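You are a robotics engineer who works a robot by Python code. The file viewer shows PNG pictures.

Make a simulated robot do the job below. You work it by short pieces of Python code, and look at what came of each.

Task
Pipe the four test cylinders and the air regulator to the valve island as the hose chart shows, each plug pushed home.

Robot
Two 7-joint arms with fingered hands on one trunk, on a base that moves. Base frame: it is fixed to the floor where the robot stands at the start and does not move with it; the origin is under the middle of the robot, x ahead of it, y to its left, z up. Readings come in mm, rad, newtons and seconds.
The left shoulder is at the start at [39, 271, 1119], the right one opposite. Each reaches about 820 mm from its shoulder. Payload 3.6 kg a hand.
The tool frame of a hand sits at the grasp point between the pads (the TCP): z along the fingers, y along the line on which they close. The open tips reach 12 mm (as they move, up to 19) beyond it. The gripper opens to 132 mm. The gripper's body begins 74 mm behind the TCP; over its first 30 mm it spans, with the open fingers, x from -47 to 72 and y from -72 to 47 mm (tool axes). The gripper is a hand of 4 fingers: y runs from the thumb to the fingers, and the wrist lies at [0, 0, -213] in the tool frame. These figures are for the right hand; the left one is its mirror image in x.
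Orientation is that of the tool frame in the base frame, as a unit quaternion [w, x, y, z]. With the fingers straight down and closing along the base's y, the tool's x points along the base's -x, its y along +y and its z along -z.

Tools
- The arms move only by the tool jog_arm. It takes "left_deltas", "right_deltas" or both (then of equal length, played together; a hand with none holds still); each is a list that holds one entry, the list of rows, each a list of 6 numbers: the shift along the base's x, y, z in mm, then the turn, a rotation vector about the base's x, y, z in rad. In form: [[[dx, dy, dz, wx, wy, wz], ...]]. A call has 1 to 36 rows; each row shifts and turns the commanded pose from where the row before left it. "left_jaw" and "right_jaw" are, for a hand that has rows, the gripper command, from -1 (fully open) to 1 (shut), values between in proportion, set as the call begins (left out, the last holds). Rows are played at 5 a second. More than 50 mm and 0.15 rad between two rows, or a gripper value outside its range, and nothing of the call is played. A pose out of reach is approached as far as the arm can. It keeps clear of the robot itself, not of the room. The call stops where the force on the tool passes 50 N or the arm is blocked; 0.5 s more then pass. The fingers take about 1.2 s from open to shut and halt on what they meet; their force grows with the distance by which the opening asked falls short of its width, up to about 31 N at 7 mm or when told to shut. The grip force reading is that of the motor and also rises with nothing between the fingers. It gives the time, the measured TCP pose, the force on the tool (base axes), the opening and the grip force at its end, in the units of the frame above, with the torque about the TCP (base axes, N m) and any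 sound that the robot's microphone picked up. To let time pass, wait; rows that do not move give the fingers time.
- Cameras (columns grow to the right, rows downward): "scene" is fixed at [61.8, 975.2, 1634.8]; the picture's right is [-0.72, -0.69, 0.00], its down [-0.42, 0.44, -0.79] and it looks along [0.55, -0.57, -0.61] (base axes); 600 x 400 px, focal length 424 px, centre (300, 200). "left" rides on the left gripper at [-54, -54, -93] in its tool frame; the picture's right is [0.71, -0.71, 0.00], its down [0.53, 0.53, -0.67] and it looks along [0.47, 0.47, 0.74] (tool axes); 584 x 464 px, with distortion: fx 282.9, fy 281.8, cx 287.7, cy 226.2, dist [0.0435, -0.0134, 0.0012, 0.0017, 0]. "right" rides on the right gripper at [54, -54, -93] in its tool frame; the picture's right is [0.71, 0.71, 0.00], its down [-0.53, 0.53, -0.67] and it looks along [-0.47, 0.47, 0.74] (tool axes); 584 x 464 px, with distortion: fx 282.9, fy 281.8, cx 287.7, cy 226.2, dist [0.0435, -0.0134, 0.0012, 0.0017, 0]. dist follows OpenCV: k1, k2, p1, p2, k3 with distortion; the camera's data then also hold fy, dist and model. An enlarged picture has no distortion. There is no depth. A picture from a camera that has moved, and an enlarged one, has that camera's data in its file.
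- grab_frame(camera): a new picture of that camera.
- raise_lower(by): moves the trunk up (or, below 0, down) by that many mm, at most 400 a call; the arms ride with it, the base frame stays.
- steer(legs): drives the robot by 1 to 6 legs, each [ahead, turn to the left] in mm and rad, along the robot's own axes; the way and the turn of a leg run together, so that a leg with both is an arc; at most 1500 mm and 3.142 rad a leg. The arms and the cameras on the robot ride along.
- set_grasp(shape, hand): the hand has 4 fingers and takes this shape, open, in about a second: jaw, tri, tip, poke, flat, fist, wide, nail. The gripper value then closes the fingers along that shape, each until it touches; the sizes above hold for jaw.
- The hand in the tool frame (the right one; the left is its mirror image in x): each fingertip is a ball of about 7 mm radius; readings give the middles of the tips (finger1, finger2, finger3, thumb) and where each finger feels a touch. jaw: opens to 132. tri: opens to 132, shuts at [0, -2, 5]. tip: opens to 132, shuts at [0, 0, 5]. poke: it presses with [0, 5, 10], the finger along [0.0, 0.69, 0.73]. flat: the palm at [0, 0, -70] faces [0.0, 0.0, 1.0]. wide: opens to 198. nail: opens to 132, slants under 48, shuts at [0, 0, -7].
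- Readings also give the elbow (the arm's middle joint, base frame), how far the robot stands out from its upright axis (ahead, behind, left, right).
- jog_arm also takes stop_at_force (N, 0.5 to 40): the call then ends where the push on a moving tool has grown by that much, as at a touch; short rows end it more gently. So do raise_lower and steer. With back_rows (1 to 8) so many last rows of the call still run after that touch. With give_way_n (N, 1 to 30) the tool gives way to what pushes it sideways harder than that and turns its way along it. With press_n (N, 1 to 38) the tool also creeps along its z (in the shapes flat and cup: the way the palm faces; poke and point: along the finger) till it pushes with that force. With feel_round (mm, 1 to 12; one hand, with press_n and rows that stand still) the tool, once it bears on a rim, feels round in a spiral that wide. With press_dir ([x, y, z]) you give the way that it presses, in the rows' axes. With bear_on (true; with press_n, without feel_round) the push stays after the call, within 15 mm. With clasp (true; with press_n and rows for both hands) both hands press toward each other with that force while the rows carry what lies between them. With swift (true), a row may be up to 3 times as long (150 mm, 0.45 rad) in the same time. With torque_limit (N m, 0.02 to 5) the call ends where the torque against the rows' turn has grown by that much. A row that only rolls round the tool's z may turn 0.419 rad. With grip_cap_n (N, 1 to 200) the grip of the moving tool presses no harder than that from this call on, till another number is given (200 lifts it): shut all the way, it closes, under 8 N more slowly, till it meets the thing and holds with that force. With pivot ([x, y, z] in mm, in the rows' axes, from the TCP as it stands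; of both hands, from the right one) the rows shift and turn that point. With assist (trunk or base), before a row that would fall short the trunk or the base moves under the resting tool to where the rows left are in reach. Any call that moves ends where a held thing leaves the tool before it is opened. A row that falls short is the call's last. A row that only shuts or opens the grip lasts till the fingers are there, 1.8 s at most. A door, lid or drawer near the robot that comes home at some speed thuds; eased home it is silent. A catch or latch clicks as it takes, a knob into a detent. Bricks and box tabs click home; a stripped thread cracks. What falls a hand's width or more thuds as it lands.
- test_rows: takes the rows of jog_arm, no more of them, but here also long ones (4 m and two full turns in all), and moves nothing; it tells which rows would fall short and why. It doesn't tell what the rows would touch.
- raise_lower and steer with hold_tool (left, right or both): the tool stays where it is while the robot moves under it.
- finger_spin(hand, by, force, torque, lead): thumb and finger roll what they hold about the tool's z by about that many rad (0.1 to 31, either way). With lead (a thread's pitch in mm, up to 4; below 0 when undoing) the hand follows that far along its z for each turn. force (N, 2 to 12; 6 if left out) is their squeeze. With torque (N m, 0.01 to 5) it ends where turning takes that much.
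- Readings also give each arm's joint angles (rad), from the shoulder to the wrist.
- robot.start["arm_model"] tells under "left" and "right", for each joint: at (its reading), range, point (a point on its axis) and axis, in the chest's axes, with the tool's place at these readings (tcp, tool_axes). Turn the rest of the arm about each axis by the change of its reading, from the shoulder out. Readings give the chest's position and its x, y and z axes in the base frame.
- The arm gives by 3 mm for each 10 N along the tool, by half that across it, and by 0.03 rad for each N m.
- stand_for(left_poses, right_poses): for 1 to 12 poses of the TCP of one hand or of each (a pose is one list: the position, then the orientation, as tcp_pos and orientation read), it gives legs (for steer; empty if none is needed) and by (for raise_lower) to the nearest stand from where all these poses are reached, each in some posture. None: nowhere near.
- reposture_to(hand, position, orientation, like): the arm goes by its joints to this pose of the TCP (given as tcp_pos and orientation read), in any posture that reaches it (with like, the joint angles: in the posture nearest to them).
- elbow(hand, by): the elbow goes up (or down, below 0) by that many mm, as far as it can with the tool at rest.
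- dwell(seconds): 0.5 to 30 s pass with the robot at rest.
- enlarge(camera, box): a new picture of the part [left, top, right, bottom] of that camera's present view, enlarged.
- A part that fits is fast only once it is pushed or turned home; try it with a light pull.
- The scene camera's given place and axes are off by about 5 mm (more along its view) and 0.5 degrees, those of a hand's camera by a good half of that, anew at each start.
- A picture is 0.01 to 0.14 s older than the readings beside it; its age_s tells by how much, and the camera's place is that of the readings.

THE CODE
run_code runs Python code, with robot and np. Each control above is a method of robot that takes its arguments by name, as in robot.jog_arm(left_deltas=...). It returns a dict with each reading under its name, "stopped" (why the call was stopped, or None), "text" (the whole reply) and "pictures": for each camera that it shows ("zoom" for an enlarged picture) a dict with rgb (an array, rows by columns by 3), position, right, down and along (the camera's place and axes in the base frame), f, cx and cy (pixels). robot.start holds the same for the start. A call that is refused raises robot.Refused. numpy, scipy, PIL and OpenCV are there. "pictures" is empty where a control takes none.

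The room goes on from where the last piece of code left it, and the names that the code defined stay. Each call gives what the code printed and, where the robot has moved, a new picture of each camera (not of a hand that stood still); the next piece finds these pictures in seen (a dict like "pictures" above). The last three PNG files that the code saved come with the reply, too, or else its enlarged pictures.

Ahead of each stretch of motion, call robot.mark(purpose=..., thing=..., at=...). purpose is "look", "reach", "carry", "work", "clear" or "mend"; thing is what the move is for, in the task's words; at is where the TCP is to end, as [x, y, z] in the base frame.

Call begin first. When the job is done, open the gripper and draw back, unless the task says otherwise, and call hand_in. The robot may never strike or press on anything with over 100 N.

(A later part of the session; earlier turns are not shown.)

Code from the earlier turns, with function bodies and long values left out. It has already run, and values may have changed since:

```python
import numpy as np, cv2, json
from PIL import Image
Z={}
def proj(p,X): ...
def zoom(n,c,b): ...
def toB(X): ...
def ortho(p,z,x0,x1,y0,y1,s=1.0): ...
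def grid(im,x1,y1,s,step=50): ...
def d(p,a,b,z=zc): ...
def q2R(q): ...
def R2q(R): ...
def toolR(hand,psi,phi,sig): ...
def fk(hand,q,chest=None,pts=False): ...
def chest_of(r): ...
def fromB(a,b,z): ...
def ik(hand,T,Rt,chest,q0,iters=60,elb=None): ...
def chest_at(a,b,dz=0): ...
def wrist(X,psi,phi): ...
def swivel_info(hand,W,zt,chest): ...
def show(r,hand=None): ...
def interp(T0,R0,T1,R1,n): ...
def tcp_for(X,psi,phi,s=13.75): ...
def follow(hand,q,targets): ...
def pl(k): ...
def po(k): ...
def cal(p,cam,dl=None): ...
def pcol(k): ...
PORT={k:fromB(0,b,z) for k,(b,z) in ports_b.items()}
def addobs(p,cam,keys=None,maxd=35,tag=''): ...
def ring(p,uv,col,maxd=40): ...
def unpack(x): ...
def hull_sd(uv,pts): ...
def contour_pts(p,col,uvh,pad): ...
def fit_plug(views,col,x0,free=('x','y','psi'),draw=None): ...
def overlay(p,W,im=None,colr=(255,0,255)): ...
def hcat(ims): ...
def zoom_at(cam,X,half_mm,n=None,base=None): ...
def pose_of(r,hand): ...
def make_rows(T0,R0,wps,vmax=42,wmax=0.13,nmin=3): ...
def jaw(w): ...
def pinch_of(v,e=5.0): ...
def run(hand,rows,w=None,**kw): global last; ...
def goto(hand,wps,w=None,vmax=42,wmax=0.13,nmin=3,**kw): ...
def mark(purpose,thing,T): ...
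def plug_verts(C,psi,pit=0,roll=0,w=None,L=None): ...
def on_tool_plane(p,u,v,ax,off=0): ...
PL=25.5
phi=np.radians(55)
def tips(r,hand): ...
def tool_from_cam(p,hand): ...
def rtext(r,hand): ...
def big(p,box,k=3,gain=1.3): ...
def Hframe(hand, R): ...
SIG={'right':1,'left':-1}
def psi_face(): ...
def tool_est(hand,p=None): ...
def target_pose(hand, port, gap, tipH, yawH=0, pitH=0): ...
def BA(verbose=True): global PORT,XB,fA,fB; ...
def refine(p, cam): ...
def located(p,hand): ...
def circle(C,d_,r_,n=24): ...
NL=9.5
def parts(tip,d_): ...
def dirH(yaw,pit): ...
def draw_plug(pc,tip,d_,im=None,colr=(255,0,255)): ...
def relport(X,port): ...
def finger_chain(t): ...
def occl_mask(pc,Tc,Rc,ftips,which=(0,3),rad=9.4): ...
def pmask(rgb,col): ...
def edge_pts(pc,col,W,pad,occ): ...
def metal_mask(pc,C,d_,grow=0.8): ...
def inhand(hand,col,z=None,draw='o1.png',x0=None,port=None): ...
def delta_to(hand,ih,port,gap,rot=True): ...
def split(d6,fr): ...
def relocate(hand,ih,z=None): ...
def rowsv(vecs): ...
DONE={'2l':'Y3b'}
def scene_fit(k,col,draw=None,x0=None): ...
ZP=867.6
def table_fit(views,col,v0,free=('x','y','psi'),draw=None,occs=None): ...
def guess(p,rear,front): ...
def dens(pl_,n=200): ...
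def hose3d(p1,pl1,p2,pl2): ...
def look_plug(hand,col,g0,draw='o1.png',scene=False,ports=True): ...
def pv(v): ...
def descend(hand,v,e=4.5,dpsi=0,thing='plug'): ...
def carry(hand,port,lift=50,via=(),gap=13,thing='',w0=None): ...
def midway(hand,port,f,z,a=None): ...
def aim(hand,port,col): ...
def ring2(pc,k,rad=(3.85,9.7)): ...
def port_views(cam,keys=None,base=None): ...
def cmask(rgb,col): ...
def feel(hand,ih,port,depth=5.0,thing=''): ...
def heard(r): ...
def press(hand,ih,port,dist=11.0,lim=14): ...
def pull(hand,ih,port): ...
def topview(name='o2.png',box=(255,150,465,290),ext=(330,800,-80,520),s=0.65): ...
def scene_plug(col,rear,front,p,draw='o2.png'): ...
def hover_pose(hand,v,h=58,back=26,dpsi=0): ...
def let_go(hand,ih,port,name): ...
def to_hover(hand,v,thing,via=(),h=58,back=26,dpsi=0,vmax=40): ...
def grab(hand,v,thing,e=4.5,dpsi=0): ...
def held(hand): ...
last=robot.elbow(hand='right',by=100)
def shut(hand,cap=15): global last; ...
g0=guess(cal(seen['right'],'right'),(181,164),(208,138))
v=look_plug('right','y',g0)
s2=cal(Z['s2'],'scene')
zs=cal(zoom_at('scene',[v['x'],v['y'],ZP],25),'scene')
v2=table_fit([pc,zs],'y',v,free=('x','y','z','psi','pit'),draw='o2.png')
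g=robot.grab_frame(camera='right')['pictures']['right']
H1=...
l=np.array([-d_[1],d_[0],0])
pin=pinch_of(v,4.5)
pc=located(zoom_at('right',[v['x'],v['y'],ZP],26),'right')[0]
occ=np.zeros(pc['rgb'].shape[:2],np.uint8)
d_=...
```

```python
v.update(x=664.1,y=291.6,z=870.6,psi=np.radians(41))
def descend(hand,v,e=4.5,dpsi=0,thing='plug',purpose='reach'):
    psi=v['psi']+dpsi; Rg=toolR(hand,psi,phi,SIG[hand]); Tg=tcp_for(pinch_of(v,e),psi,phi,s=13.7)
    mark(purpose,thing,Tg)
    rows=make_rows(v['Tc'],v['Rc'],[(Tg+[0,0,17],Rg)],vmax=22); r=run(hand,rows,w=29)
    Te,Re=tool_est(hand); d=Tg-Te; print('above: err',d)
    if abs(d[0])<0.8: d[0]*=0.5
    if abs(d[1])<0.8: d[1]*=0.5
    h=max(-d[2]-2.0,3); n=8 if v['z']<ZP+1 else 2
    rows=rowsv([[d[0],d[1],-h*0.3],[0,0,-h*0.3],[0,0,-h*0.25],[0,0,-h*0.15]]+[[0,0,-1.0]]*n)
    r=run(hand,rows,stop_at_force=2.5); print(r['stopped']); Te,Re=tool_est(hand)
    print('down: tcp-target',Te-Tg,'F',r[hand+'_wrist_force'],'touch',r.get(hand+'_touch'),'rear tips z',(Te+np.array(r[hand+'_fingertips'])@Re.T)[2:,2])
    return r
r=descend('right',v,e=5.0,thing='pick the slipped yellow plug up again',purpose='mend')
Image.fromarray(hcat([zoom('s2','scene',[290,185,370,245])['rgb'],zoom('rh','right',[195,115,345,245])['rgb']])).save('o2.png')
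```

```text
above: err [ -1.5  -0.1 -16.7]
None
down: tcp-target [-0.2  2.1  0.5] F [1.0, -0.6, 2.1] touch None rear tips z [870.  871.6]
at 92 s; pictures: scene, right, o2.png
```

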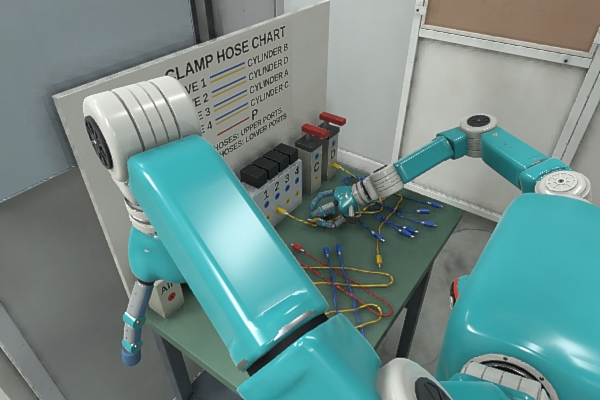

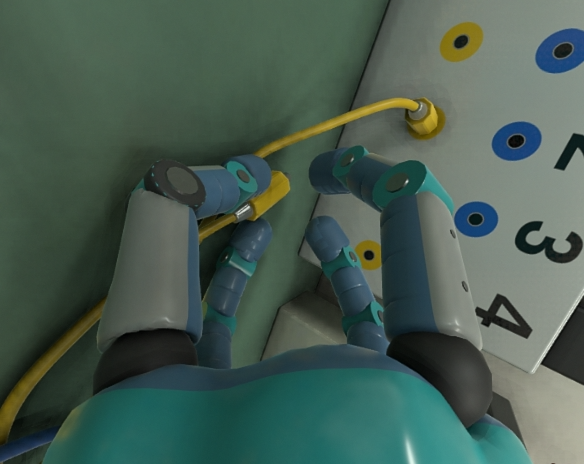

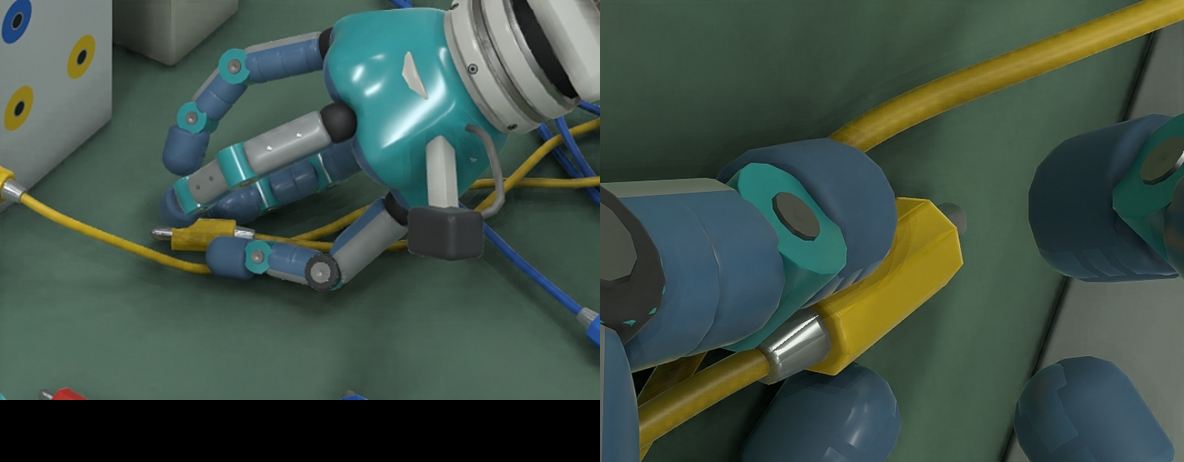

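```python
def shut(hand,cap=15,w=5.0):
    global last
    r=run(hand,rowsv([[0,0,-0.8],[0,0,-0.7],[0,0,-0.5]]+[[0,0,0]]*3),w=w,grip_cap_n=cap)
    for i in range(3):
        if r[hand+'_finger_force']>=6: break
        print('wait, gf',r[hand+'_finger_force']); r=last=robot.dwell(seconds=0.5)
    print('shut: w',r[hand+'_grip_width'],'gf',r[hand+'_finger_force'],'tips',r[hand+'_fingertips'],'F',r[hand+'_wrist_force'],r.get(hand+'_touch')); return r
r=shut('right'); ih0=inhand('right','y',draw='o3.png')
```

```text
shut: w 14.4 gf 14.8 tips [[6.5, 0.3, 1.2], [-0.4, 5.4, 0.5], [-14.5, -0.1, 4.6], [0.0, -10.7, 4.0]] F [-0.2, 0.7, 0.9] [None, None, [-14.6, -3.3, 8.3], [-4.1, -10.8, 7.0]]
inhand e 4.7 lat 0.2 up -5.1 yaw -3.5 pit -1.4 roll 8 tipH [ 28.6  -3.  -15.7] n 110 med 0.03 rings 0 mid [-1.6 -1.3 -9.8]
at 94 s; pictures: scene, right, o3.png
```

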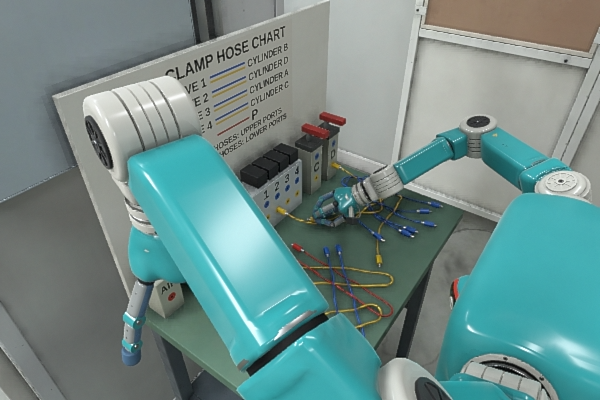

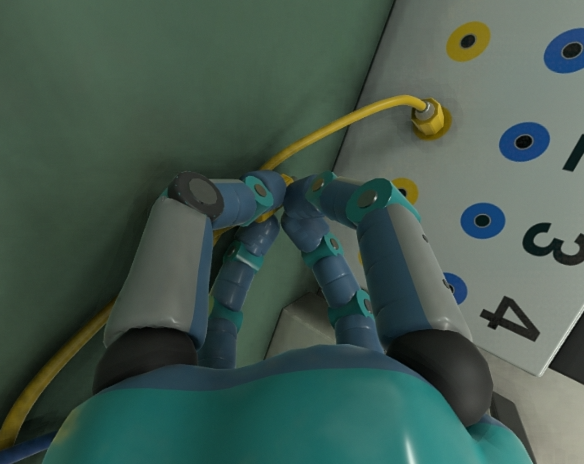

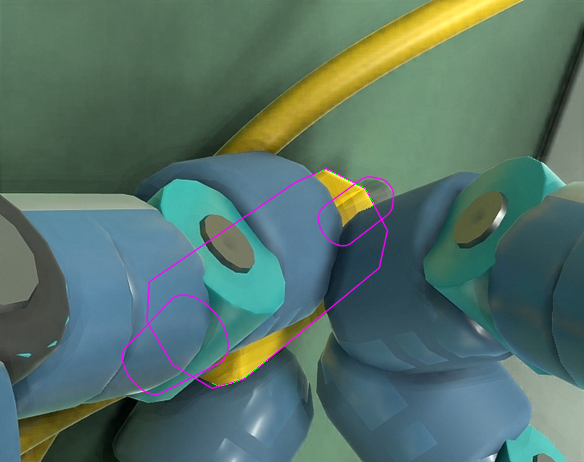

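```python
T,R=pose_of(last,'right'); lft=np.array([-np.sin(v['psi']),np.cos(v['psi']),0])
mark('mend','slide the yellow plug off the seated hose',T-22*lft)
r=run('right',rowsv([-lft*3+[0,0,0.5],-lft*6,-lft*7,-lft*4,-lft*2])); show(r,'right')
r=run('right',rowsv([[0,0,1],[0,0,0]]),w=29); show(r,'right')
Image.fromarray(hcat([zoom('s2','scene',[290,185,370,245])['rgb'],zoom('rh','right',[195,115,345,245])['rgb']])).save('o2.png')
```

```text
stopped: None t 94.8
right tcp [675.5, 273.7, 882.3] B [-68.8 -84.7  22.3] F [-0.2, 0.8, -0.3] w 14.3 gf 15.5 q [1.285, 1.091, -1.379, 1.897, 0.658, -0.59, 1.806] elb [420.4, -94.5, 1077.3]
   tips [[6.5, 0.3, 1.2], [-0.4, 5.4, 0.5], [-14.5, -0.1, 4.6], [0.0, -10.7, 4.0]] [('right_touch', [None, None, [-13.8, -3.6, 7.7], [-4.6, -11.3, 8.2]])]
stopped: None t 95.7
right tcp [674.4, 273.7, 884.3] B [-69.9 -84.6  24.3] F [0.2, 1.2, 0.7] w 29.5 gf 0.0 q [1.286, 1.094, -1.377, 1.901, 0.66, -0.592, 1.806] elb [423.1, -92.3, 1079.9]
   tips [[20.4, 1.1, 5.0], [0.5, 20.0, 5.2], [-20.2, 0.2, 4.6], [-0.6, -21.5, 5.3]] []
at 96 s; pictures: scene, right, o2.png
```

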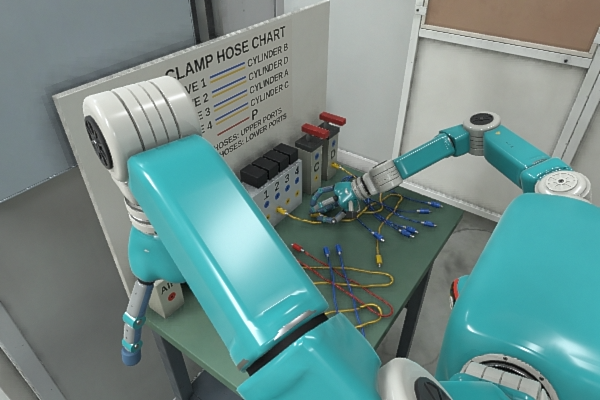

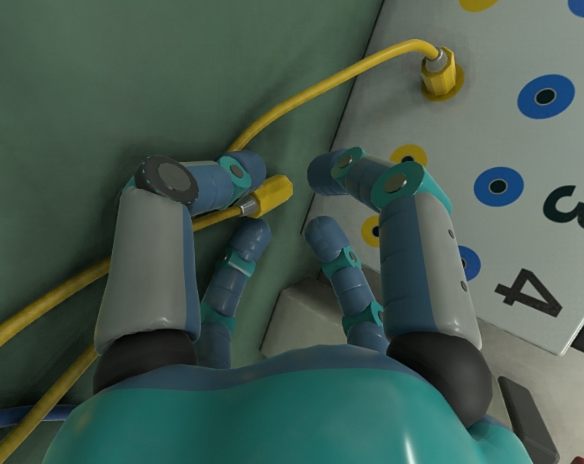

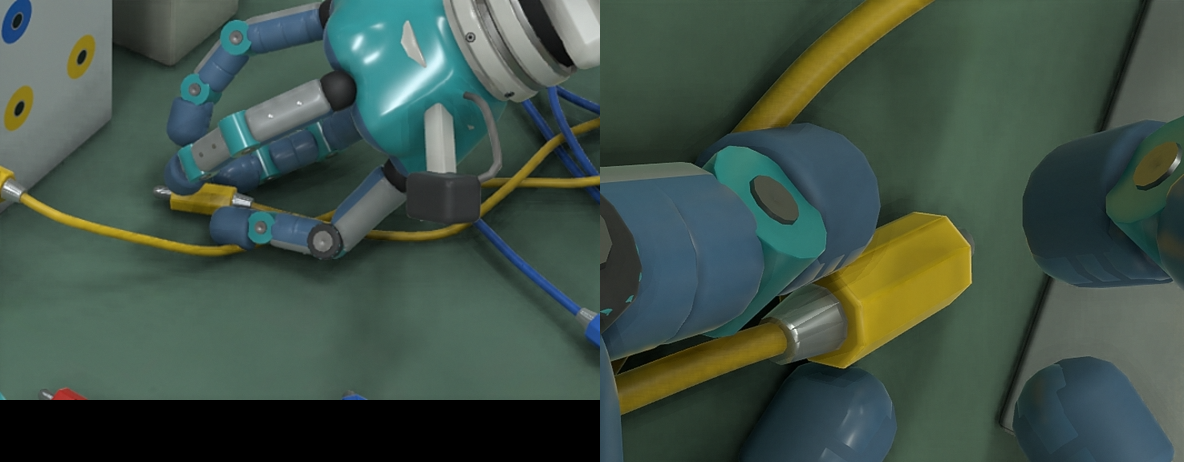

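```python
port_views('right')
pc0=located(robot.grab_frame(camera='right')['pictures']['right'],'right')[0]
g0=guess(pc0,(251,204),(283,186)); print(pv(g0))
zr=zoom_at('right',[g0['x'],g0['y'],ZP],24); pc,Tc,Rc,n=located(zr,'right')
def finger_px(pc):
    hsv=cv2.cvtColor(cv2.GaussianBlur(pc['rgb'],(5,5),0),cv2.COLOR_RGB2HSV); H,S_,V=[hsv[...,i].astype(int) for i in range(3)]
    return ((H>=82)&(H<125)&(S_>55)).astype(np.uint8)
def occ_fingers(pc,Tc,Rc,ft,which=(0,3),col='y'):
    m=occl_mask(pc,Tc,Rc,ft,which,rad=12.5)
    if col=='b': return occl_mask(pc,Tc,Rc,ft,which,rad=10.5)
    return m&cv2.dilate(finger_px(pc),np.ones((9,9),np.uint8))
occ=occ_fingers(pc,Tc,Rc,last['right_fingertips'])
for pit in (0,-5,-10):
    u=table_fit([pc],'y',dict(g0,z=ZP+PL/2*np.sin(np.radians(-pit)),pit=np.radians(pit)),occs=[occ],draw='o%d.png'%(1-pit//5)); print(pv(u))
```

```text
right [('2u', [-0.5, 1.7], 1.0, np.float64(0.98)), ('3l', [-0.2, 2.1], 0.6, np.float64(0.99)), ('3u', [-0.2, 1.7], 1.0, np.float64(0.98)), ('4l', [0.3, 2.0], 0.6, np.float64(0.99))]
{'x': 680.66, 'y': 277.67, 'psi': 32.15}
{'z': 867.6, 'pit': 0.0, 'roll': 30.14, 'x': 679.52, 'y': 276.87, 'psi': 31.08, 'med': 0.05, 'n': 297.0}
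{'z': 868.71, 'pit': -5.0, 'roll': -11.67, 'x': 678.49, 'y': 277.41, 'psi': 26.69, 'med': 0.06, 'n': 295.0}
{'z': 869.81, 'pit': -10.0, 'roll': -8.16, 'x': 678.64, 'y': 276.66, 'psi': 31.84, 'med': 0.16, 'n': 262.0}
at 96 s; pictures: o1.png, o2.png, o3.png
```

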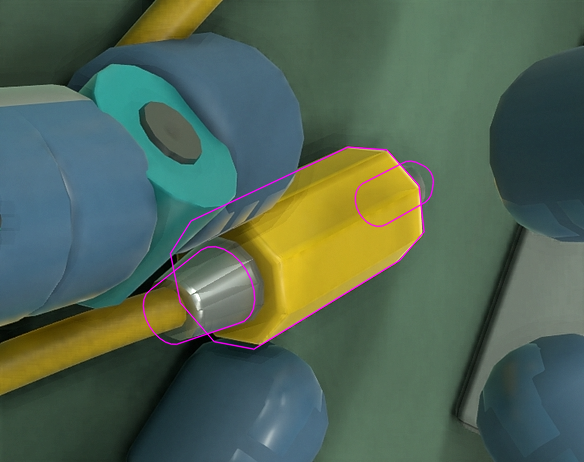

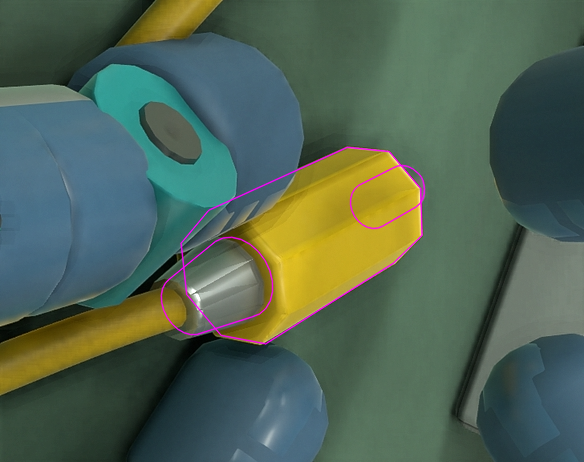

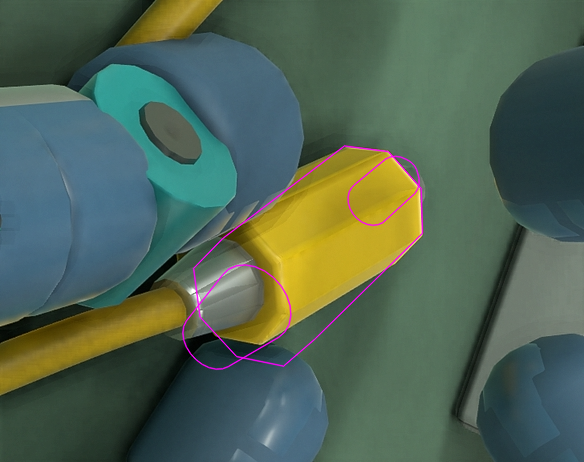

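```python
phi=np.radians(47); TIP0=np.array([26.4,0.3,-11.5])
v=dict(x=678.9,y=277.2,z=ZP,psi=np.radians(29))
Rg=toolR('right',v['psi'],phi,1); Tg=tcp_for(pinch_of(v,4.5),v['psi'],phi,s=13.7)
rows=make_rows(Tc,Rc,[(Tg+[0,0,3.5],Rg)],wmax=0.1)+rowsv([[0,0,-1]]*7)
r=run('right',rows,stop_at_force=2.5); print(r['stopped']); Te,Re=tool_est('right')
print('down: tcp-target',Te-Tg,'F',r['right_wrist_force'],'touch',r.get('right_touch'),'rear tips z',(Te+np.array(r['right_fingertips'])@Re.T)[2:,2])
Image.fromarray(zoom('rh','right',[215,135,335,240])['rgb']).save('o2.png')
def shut(hand,cap=15,w=9.0):
    global last
    r=run(hand,rowsv([[0,0,-1.0],[0,0,-0.8],[0,0,-0.7],[0,0,-0.5]]+[[0,0,0]]*2),w=w,grip_cap_n=cap)
    for i in range(2):
        if r[hand+'_finger_force']>=6: break
        print('wait, gf',r[hand+'_finger_force']); r=last=robot.dwell(seconds=0.5)
    print('shut: w',r[hand+'_grip_width'],'gf',r[hand+'_finger_force'],'tips',r[hand+'_fingertips'],'F',r[hand+'_wrist_force'],r.get(hand+'_touch')); return r
r=shut('right'); ih0=inhand('right','y',draw='o3.png')
```

```text
stopped in row 10 (right hand): the force on the tool changed by as much as was asked; the commanded pose now lies on the row's line, as far along as the tool got
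down: tcp-target [-0.1  0.3  1.5] F [0.6, -1.0, 1.0] touch [None, None, None, [-4.2, -22.8, 11.4]] rear tips z [869.1 869.2]
shut: w 15.0 gf 9.2 tips [[8.8, -0.5, 1.9], [-0.3, 5.4, 2.3], [-15.4, 0.3, 6.9], [-0.3, -14.6, 4.9]] F [0.1, -0.5, 1.7] [None, None, [-12.4, -3.5, 6.1], [-1.7, -13.1, 6.2]]
inhand e 4.2 lat -0.0 up -0.1 yaw 0.1 pit -2.3 roll -13 tipH [ 27.9  -0.5 -13.1] n 170 med 0.04 rings 0 mid [ -2.9  -0.5 -11.8]
at 100 s; pictures: scene, right, o2.png, o3.png
```

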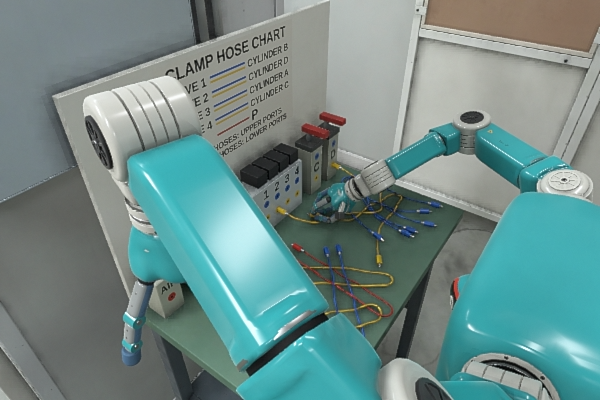

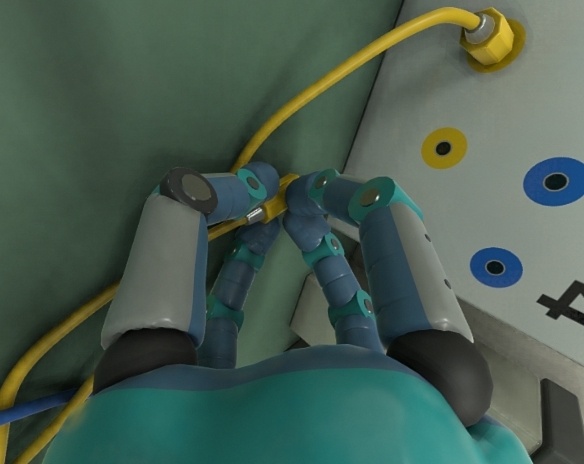

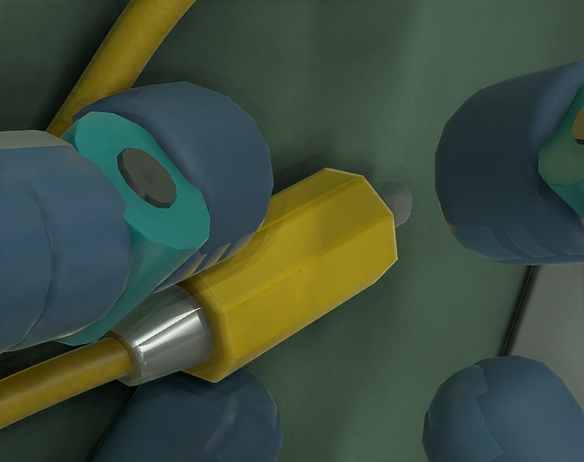

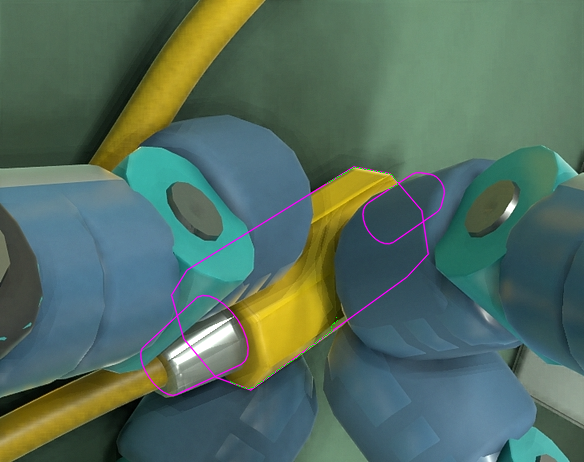

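```python
TIP0=np.array([27.5,0.0,-12.5])
r=carry('right','4l',lift=45,thing='yellow plug to valve 4 lower port'); print(r['right_fingertips'],r.get('right_touch'))
if r and held('right'): ih=aim('right','4l','y')
```

```text
carried: None w 14.2 gf 6.9 tips [[-15.4, 0.3, 6.9], [-0.7, -16.7, 6.6]] F [-0.1, -0.2, -0.3] q [1.475, 0.867, -1.346, 1.772, 0.771, -1.229, 2.189] elbow [457.5, -18.4, 1105.2]
[[8.8, -0.5, 1.9], [0.2, 5.2, 2.3], [-15.4, 0.3, 6.9], [-0.7, -16.7, 6.6]] [None, None, [-12.1, -3.0, 6.1], [-3.1, -13.7, 6.0]]
right [('3l', [-0.5, 0.1], 1.0, np.float64(1.0)), ('3u', [-0.5, -0.0], 1.0, np.float64(1.0)), ('4l', [-0.4, 0.1], 0.6, np.float64(0.99)), ('Cl', [-0.5, 0.3], 0.8, np.float64(0.98))]
inhand e 4.1 lat -0.0 up 1.5 yaw 1.3 pit -2.6 roll -13 tipH [ 28.    0.7 -12.9] n 183 med 0.05 rings 4 mid [ -2.9   0.1 -13. ]
tip rel port [-12.3   0.3   0.2]
at 102 s; pictures: scene, right, o1.png
```

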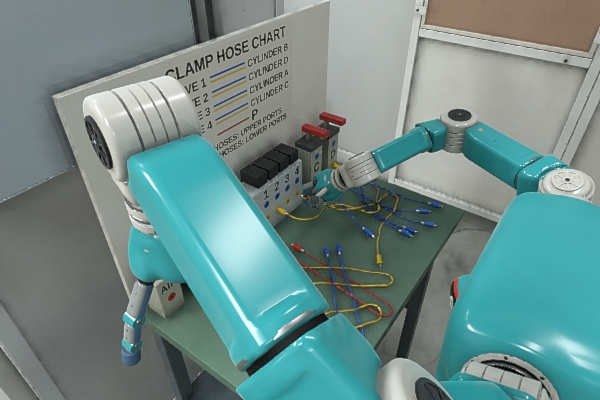

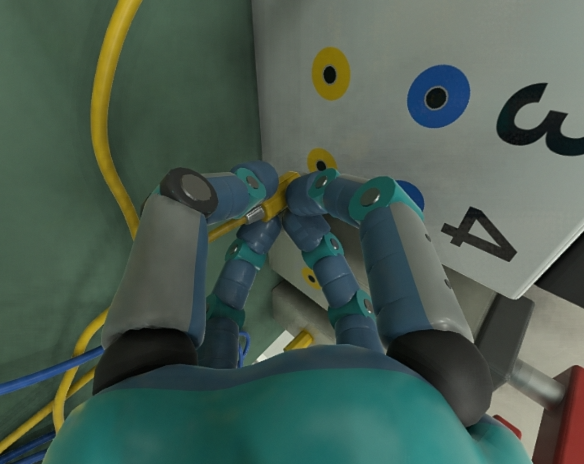

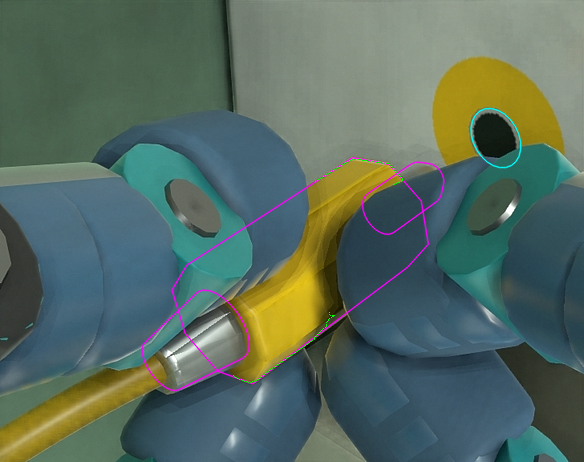

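```python
def seat(hand,ih,port,thing):
    ih=feel(hand,ih,port,thing=thing); e=relport(ih['tip'],port); F=-np.array(last[hand+'_wrist_force'])@fA
    if last['stopped'] or e[0]<2.0: print('check the entry'); return ih,False
    ih=press(hand,ih,port)
    if not ih['snap']: print('no snap'); return ih,False
    ih=pull(hand,ih,port); return ih,ih['pull']>2
ih,ok=seat('right',ih,'4l','push the yellow plug into valve 4 lower port'); print(ok)
Image.fromarray(big(zoom('s2','scene',[305,165,465,275]),(0,0,600,400),2,1.1)).save('o3.png')
```

```text
feel: stopped in row 9 (right hand): the force on the tool changed by as much as was asked; the commanded pose now lies on the row's line, as far along as the tool got F [-1.2, -1.3, 0.3] []
right [('3l', [0.0, 0.1], 1.0, np.float64(1.0)), ('3u', [0.0, 0.0], 1.0, np.float64(0.99)), ('4l', [0.2, 0.1], 0.5, np.float64(0.99)), ('Cl', [0.5, 0.2], 1.0, np.float64(1.0))]
tip rel port [ 3.3 -0.8 -0.8]
check the entry
False
at 104 s; pictures: scene, right, o1.png, o3.png
```

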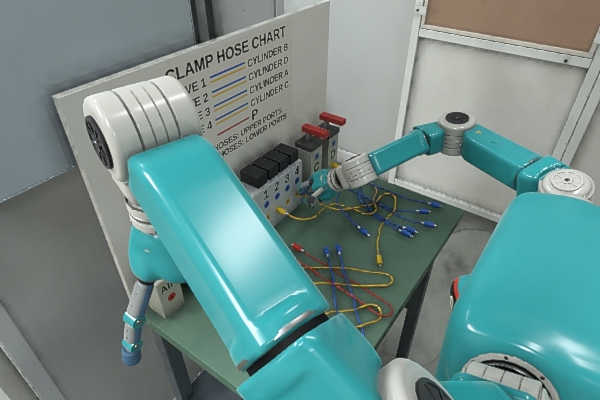

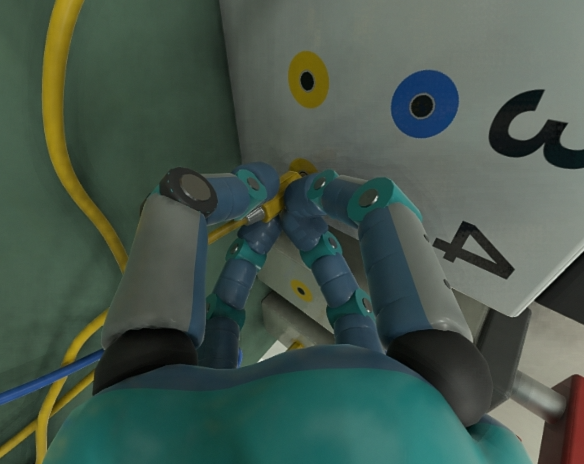

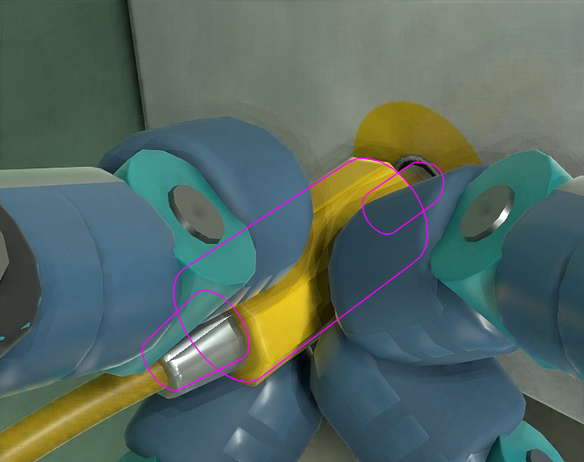

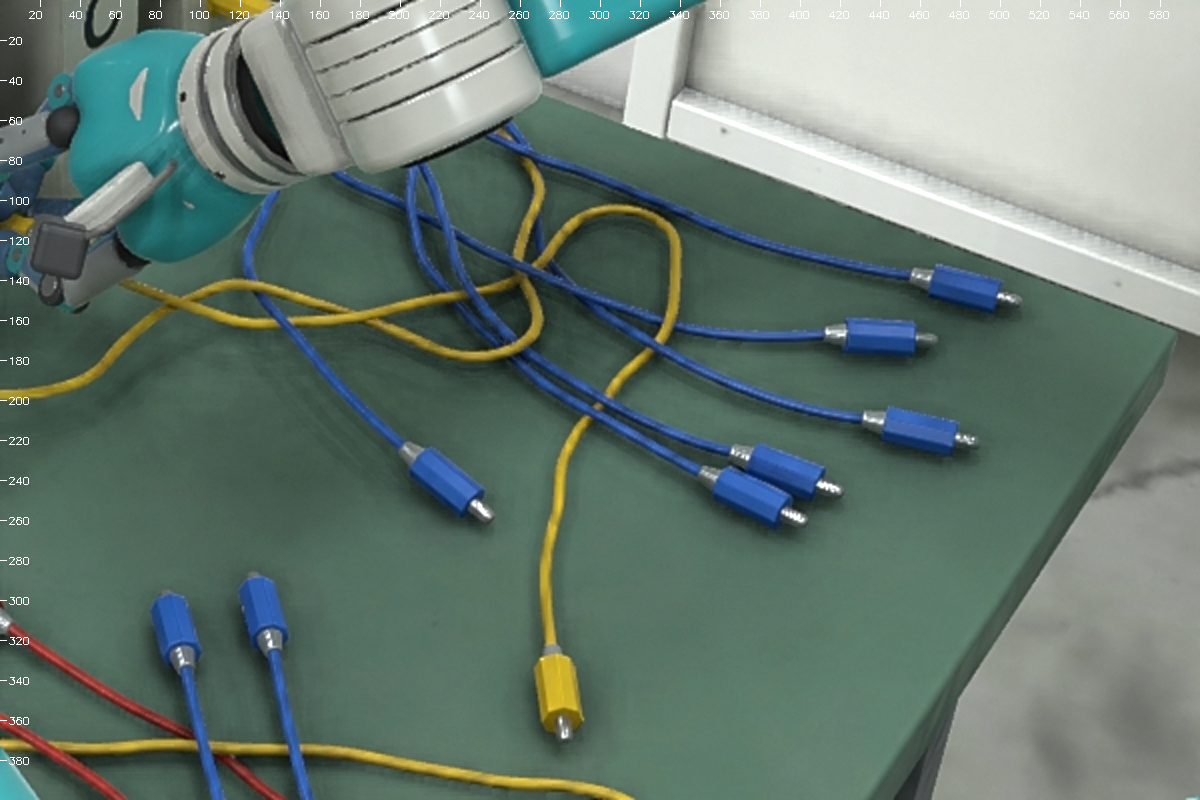

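```python
def finish(hand,ih,port):
    e=relport(ih['tip'],port); F=max(-np.array(last[hand+'_wrist_force'])@fA,0)
    ih=press(hand,ih,port,dist=float(15.8-e[0]-0.45*F))
    if not ih['snap']: print('no snap'); return ih,False
    ih=pull(hand,ih,port); return ih,ih['pull']>2
def seat(hand,ih,port,thing):
    ih=feel(hand,ih,port,depth=4.5,thing=thing); e=relport(ih['tip'],port)
    if e[0]<2.3: print('check the entry'); return ih,False
    return finish(hand,ih,port)
ih,ok=finish('right',ih,'4l'); print(ok)
v=scene_plug('y',(277,327),(281,362),cal(Z['s2'],'scene'))
```

```text
press: None F [-8.8 -2.  -0.7] ['heard: snap'] gf 15.3
right [('3l', [-1.5, -1.1], 1.0, np.float64(1.01)), ('3u', [-1.5, -0.7], 1.0, np.float64(1.01)), ('Cl', [-2.5, -0.9], 1.0, np.float64(1.0))]
tip rel port [10.4 -0.3  0.1]
right [('3l', [-0.5, -0.7], 1.0, np.float64(1.0)), ('3u', [-0.5, -0.9], 1.0, np.float64(0.99)), ('Cl', [0.4, -0.5], 1.0, np.float64(1.0))]
pull: F [ 3.1 -0.3 -0.5] along 3.0 [] tip rel port [ 9.2 -0.7 -0.1] room 18.8
True
scene {'z': 867.6, 'pit': 0.0, 'roll': -12.36, 'x': 445.67, 'y': 297.04, 'psi': 131.6, 'med': 0.18, 'n': 96.0} B [-293.5  -31.1    7.6]
at 108 s; pictures: scene, right, o1.png, o2.png
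```

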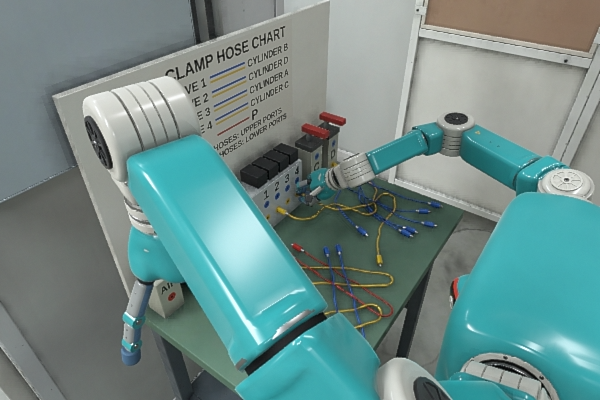

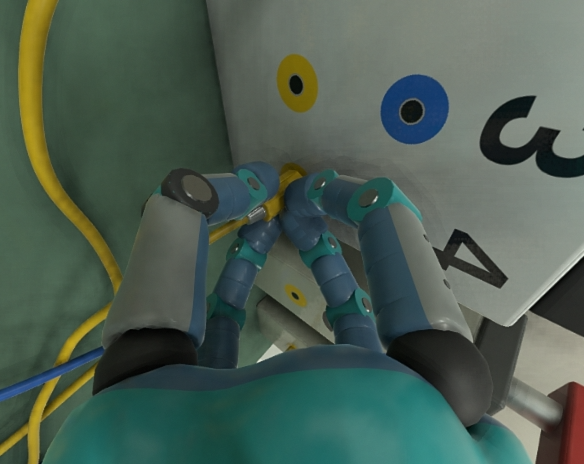

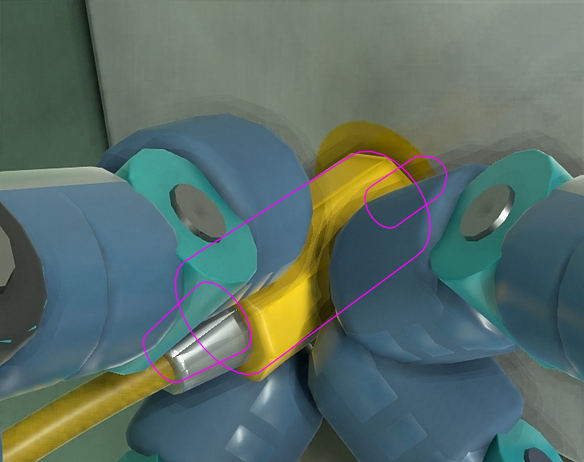

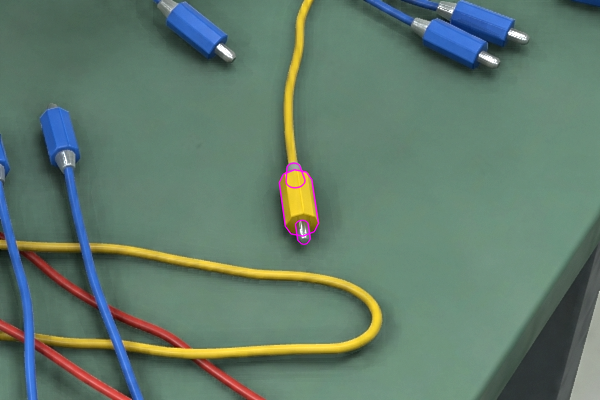

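```python
def let_go(hand,ih,port,name):
    T,R=pose_of(last,hand); mark('clear','plug seated in port '+port,T-8*fA+[0,0,22])
    if ih['room']<17.8:
        dist=min(19.8-ih['room'],5.5); r=run(hand,rowsv([fA*0,-fA*dist*0.5,-fA*dist*0.5]),grip_cap_n=3,stop_at_force=6); print('slide',r['stopped'],r[hand+'_wrist_force'])
    r=run(hand,rowsv([-fA*1.0,-fA*2.5+[0,0,3],-fA*5+[0,0,12],-fA*3+[0,0,10]]),w=29,grip_cap_n=15); DONE[port]=name
    print('let go:',r['stopped'],r[hand+'_wrist_force'],heard(r),r[hand+'_grip_width'])
def look_plug(hand,col,g0,draw='o1.png'):
    base=robot.grab_frame(camera=hand)['pictures'][hand]
    zr=zoom_at(hand,[g0['x'],g0['y'],ZP],26,base=base); pc,Tc,Rc,n=located(zr,hand)
    occ=occ_fingers(pc,Tc,Rc,last[hand+'_fingertips'],(0,1,2,3),col)
    v=table_fit([pc],col,g0,draw=draw,occs=[occ]); print(pv(v),'B',toB([v['x'],v['y'],v['z']])); v['Tc']=Tc; v['Rc']=Rc
    return v
def arc_via(hand,v,z,f=0.3,**kw):
    T,R=pose_of(last,hand); Th,Rh=hover_pose(hand,v,**kw); m=interp(T,R,Th,Rh,100)[int(f*100)]; return (np.r_[m[0][:2],z],m[1])
let_go('right',ih,'4l','Y4a')
r=to_hover('right',v,'other plug of the second yellow hose',via=[arc_via('right',v,962)],back=30)
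port_views('right'); v=look_plug('right','y',v)
```

```text
let go: None [0.7, 0.5, -0.6] [] 27.8
stopped: None t 113.5
right tcp [468.7, 272.9, 937.1] B [-273.9  -58.1   77.1] F [-0.4, -0.1, -1.3] w 27.9 gf 0.0 q [1.274, 1.086, -1.122, 1.813, 2.327, -1.272, -0.508] elb [422.5, -94.1, 1084.3]
   tips [[20.8, -0.5, 5.0], [0.0, 20.9, 4.8], [-22.8, -0.1, 5.0], [-0.7, -21.9, 5.8]] []
right []
{'z': 867.6, 'pit': 0.0, 'roll': -17.62, 'x': 445.21, 'y': 298.12, 'psi': 131.5, 'med': 0.07, 'n': 347.0} B [-293.9  -30.     7.6]
at 113 s; pictures: scene, right, o1.png
```

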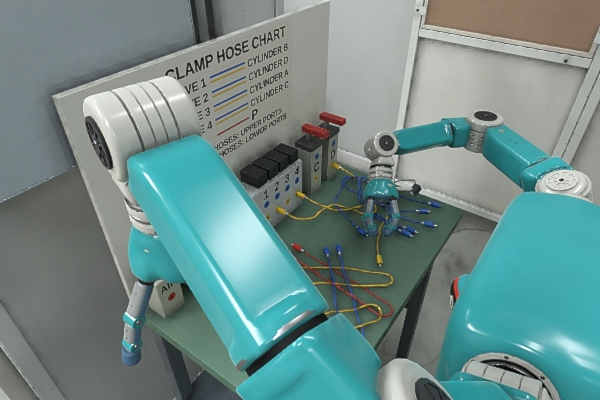

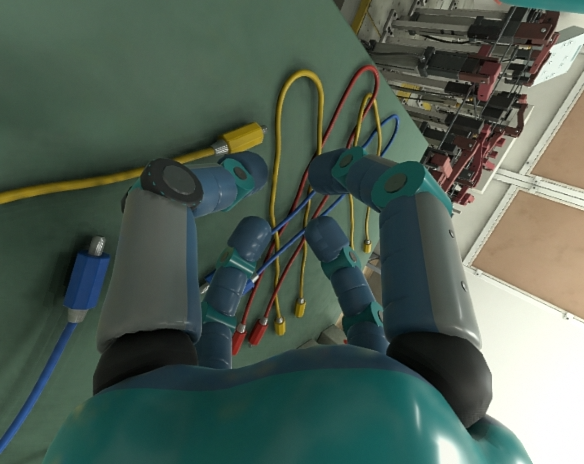

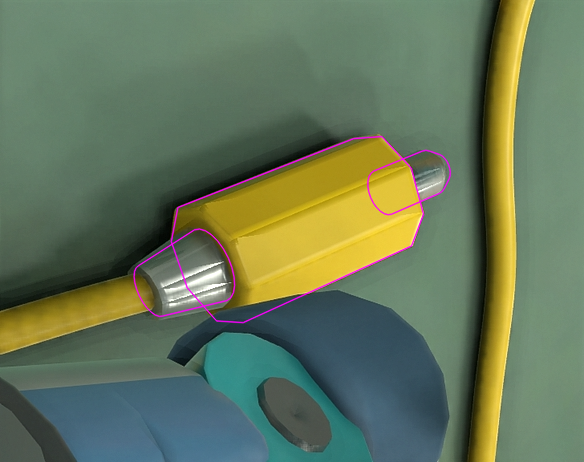

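```python
def grab(hand,v,thing,col,e=4.5,dpsi=0,purpose='reach'):
    r=descend(hand,v,e,dpsi,thing,purpose); Te,Re=tool_est(hand); tz=(Te+np.array(r[hand+'_fingertips'])@Re.T)[2:,2].mean()
    if tz>v['z']+3.0: print('tips too high',tz); return False
    r=shut(hand); ft=np.array(r[hand+'_fingertips']); rr=np.hypot(ft[2:,0],ft[2:,1])
    if rr.min()<12.5 or r[hand+'_finger_force']<5: return False
    ih=inhand(hand,col,draw='o3.png'); 
    global TIP0
    TIP0=np.array([ih['tipH'][0],0,-12.3])
    return bool(ih['x'][2]>-2.8 and 2.3<ih['x'][0]<8.5)
def viaB(hand,port,f,a,b,z):
    Tm,Rm=midway(hand,port,f,z); X=fromB(a,b,0); X[2]=z; return X,Rm
if grab('right',v,'other plug of the second yellow hose','y'):
    r=carry('right','Cl',lift=55,via=[viaB('right','Cl',0.5,-150,-90,945)],thing='yellow plug to cylinder C lower port')
    if r and held('right'): ih=aim('right','Cl','y')
```

```text
above: err [  0.3  -0.  -18.4]
stopped in row 7 (right hand): the force on the tool changed by as much as was asked; the commanded pose now lies on the row's line, as far along as the tool got
down: tcp-target [ 1.7 -1.6  1.3] F [-1.4, 0.0, 1.6] touch [None, None, [-26.1, -3.6, 9.5], [-4.6, -21.5, 11.9]] rear tips z [867.7 868.4]
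shut: w 17.1 gf 6.8 tips [[7.3, 0.2, 0.9], [0.2, 6.0, 1.5], [-16.5, 0.4, 4.2], [-0.2, -14.5, 4.6]] F [0.2, -0.8, 1.5] [None, None, [-14.5, -4.0, 4.9], [-3.1, -11.5, 5.1]]
inhand e 3.8 lat -0.0 up -0.3 yaw -5.8 pit -1.8 roll -11 tipH [ 26.8  -4.1 -12.2] n 162 med 0.04 rings 0 mid [ -4.2  -0.9 -11. ]
carried: None w 17.5 gf 6.6 tips [[-17.3, -0.3, 5.1], [0.5, -13.7, 3.9]] F [-0.4, 0.4, -1.1] q [1.405, 1.119, -1.34, 1.829, 0.829, -1.058, 2.051] elbow [423.1, -90.6, 1111.0]
right [('Cl', [1.0, 1.0], 0.5, np.float64(0.99)), ('Cu', [1.0, 0.8], 1.0, np.float64(1.0))]
inhand e 4.0 lat 0.1 up -1.2 yaw -3.8 pit 4.0 roll -16 tipH [ 26.7  -2.9 -10. ] n 156 med 0.05 rings 2 mid [ -4.1  -1.  -11. ]
tip rel port [-12.4  -2.2   0.4]
at 123 s; pictures: scene, right, o3.png, o1.png
```

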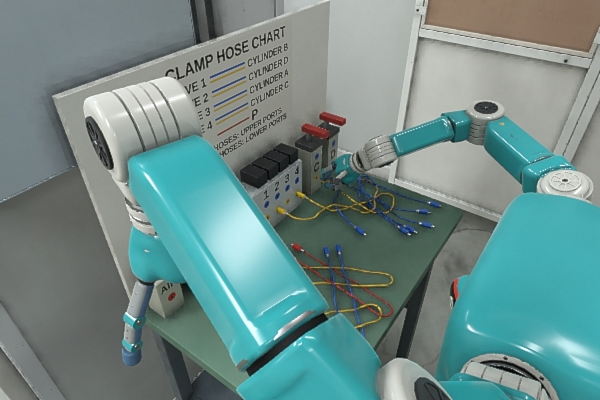

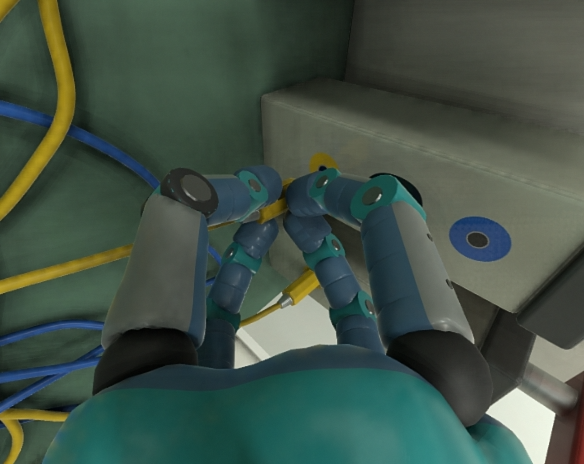

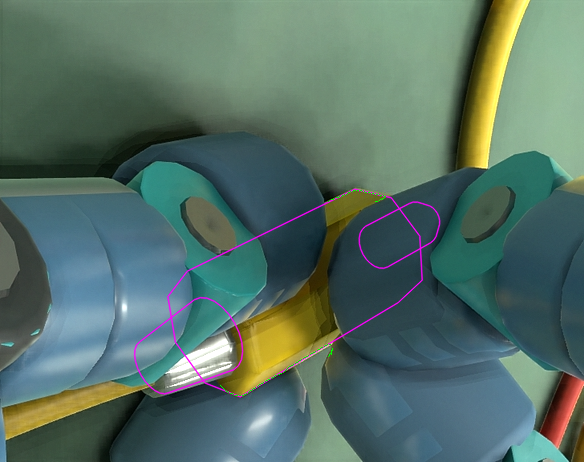

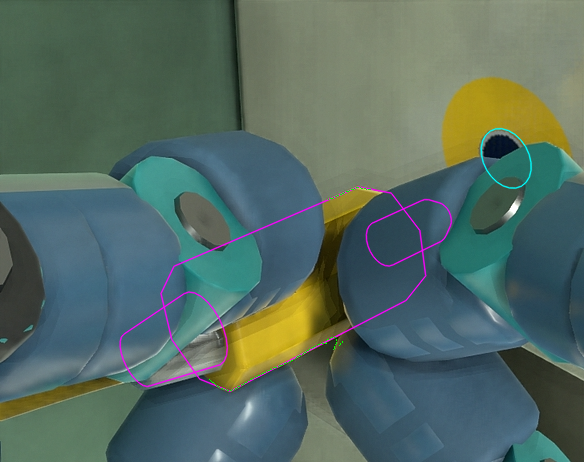

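```python
ih,ok=seat('right',ih,'Cl','push the yellow plug into cylinder C lower port'); print(ok)
zt=topview(box=(255,150,465,330),ext=(300,800,-80,560),s=0.65)
```

```text
feel: stopped in row 9 (right hand): the force on the tool changed by as much as was asked; the commanded pose now lies on the row's line, as far along as the tool got F [-2.1, -0.2, -0.4] []
right [('Cu', [-0.2, -0.4], 0.6, np.float64(1.0))]
tip rel port [1.9 2.7 0.8]
check the entry
False
at 126 s; pictures: scene, right, o1.png, o2.png
```

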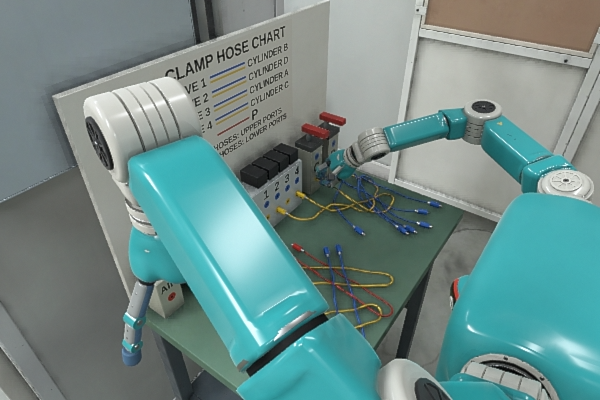

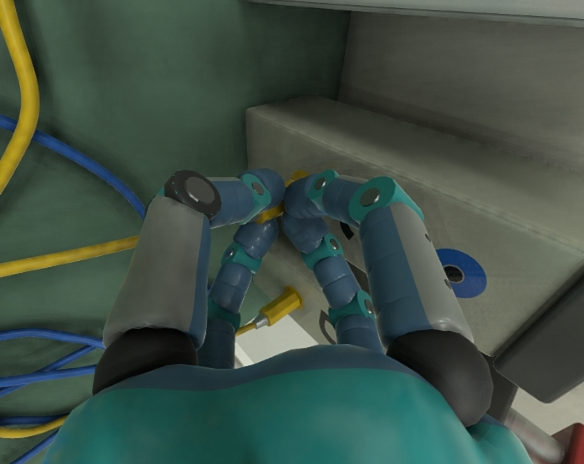

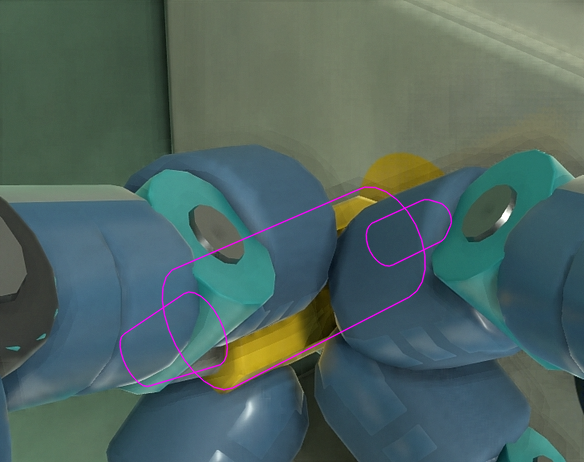

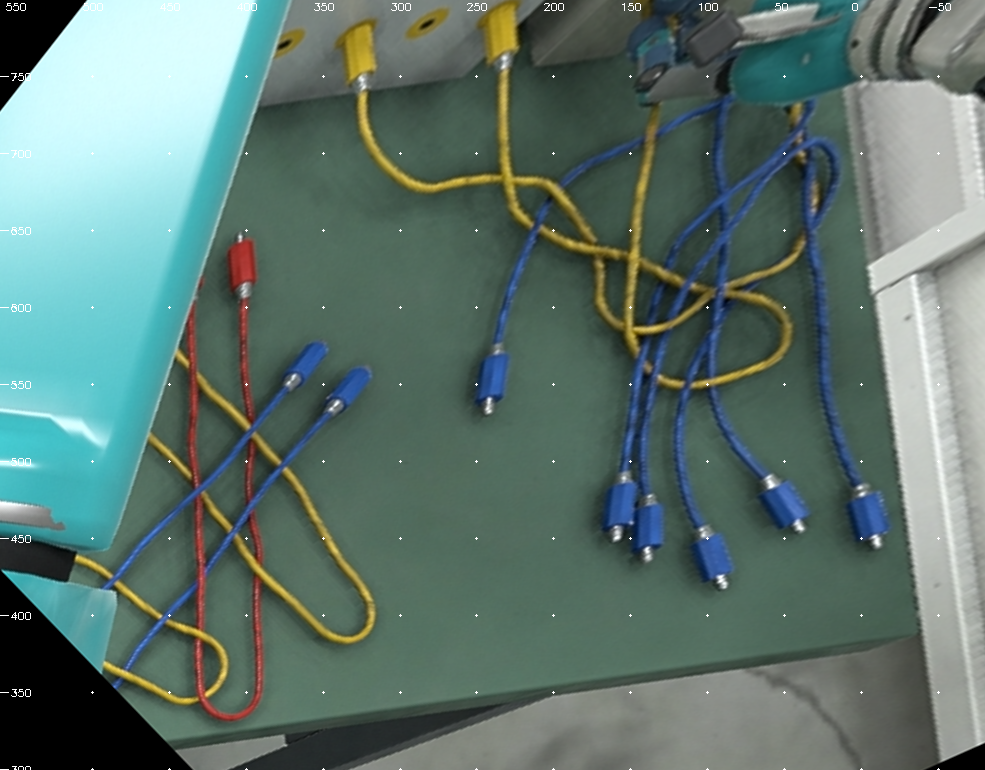

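```python
rtext(last,'right')
z=robot.enlarge(camera='right',box=[250,145,340,225])['pictures']['zoom']; pc,Tc,Rc,n=located(z,'right')
im=np.clip(pc['rgb']*1.5,0,255).astype(np.uint8); overlay(pc,circle(PORT['Cl'],fA,10),im,(0,255,255)); overlay(pc,circle(PORT['Cl'],fA,3.2),im,(0,255,255))
Image.fromarray(im).save('o2.png')
ih2=inhand('right','y',port='Cl',x0=ih['x']); print(relport(ih2['tip'],'Cl'))
zs=cal(zoom_at('scene',PORT['Cl'],20),'scene'); im=draw_plug(zs,ih2['tip'],ih2['d']); overlay(zs,circle(PORT['Cl'],fA,3.2),im,(0,255,255))
Image.fromarray(hcat([big(zs,(260,160,400,270),5),big(dict(rgb=im),(260,160,400,270),5,1)])).save('o3.png')
```

```text
time_s: 125.7
right_tcp_pos: [736.6, 186.1, 923.1]
right_orientation: [0.103, 0.818, 0.442, 0.352]
right_wrist_force: [-2.1, -0.2, -0.4]
right_torque: [0.0, 0.07, -0.02]
right_grip_width: 16.6
right_finger_force: 12.7
right_shape: jaw
right_fingertips: [[6.8, 0.5, 0.9], [0.2, 5.0, 0.0], [-17.3, -0.3, 5.1], [0.2, -12.3, 4.3]]
right_touch: [-, -, [-13.7, -3.5, 4.9], [-3.3, -10.1, 5.3]]
right_joint angles: [1.431, 1.091, -1.335, 1.714, 0.976, -0.998, 1.876]
right_elbow: [424.9, -79.2, 1114.9]
right joints allow a turn about the tool's z of: [2.443, -5.585]
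stopped in row 9 (right hand): the force on the tool changed by as much as was asked; the commanded pose now lies on the row's line, as far along as the tool got
inhand e 4.1 lat 0.1 up -1.1 yaw -3.0 pit 8.5 roll 1 tipH [26.8 -3.1 -7.5] n 103 med 0.10 rings 1 mid [ -3.7  -1.6 -10.9]
[2.1 2.5 3.4]
at 126 s; pictures: o2.png, o1.png, o3.png
```

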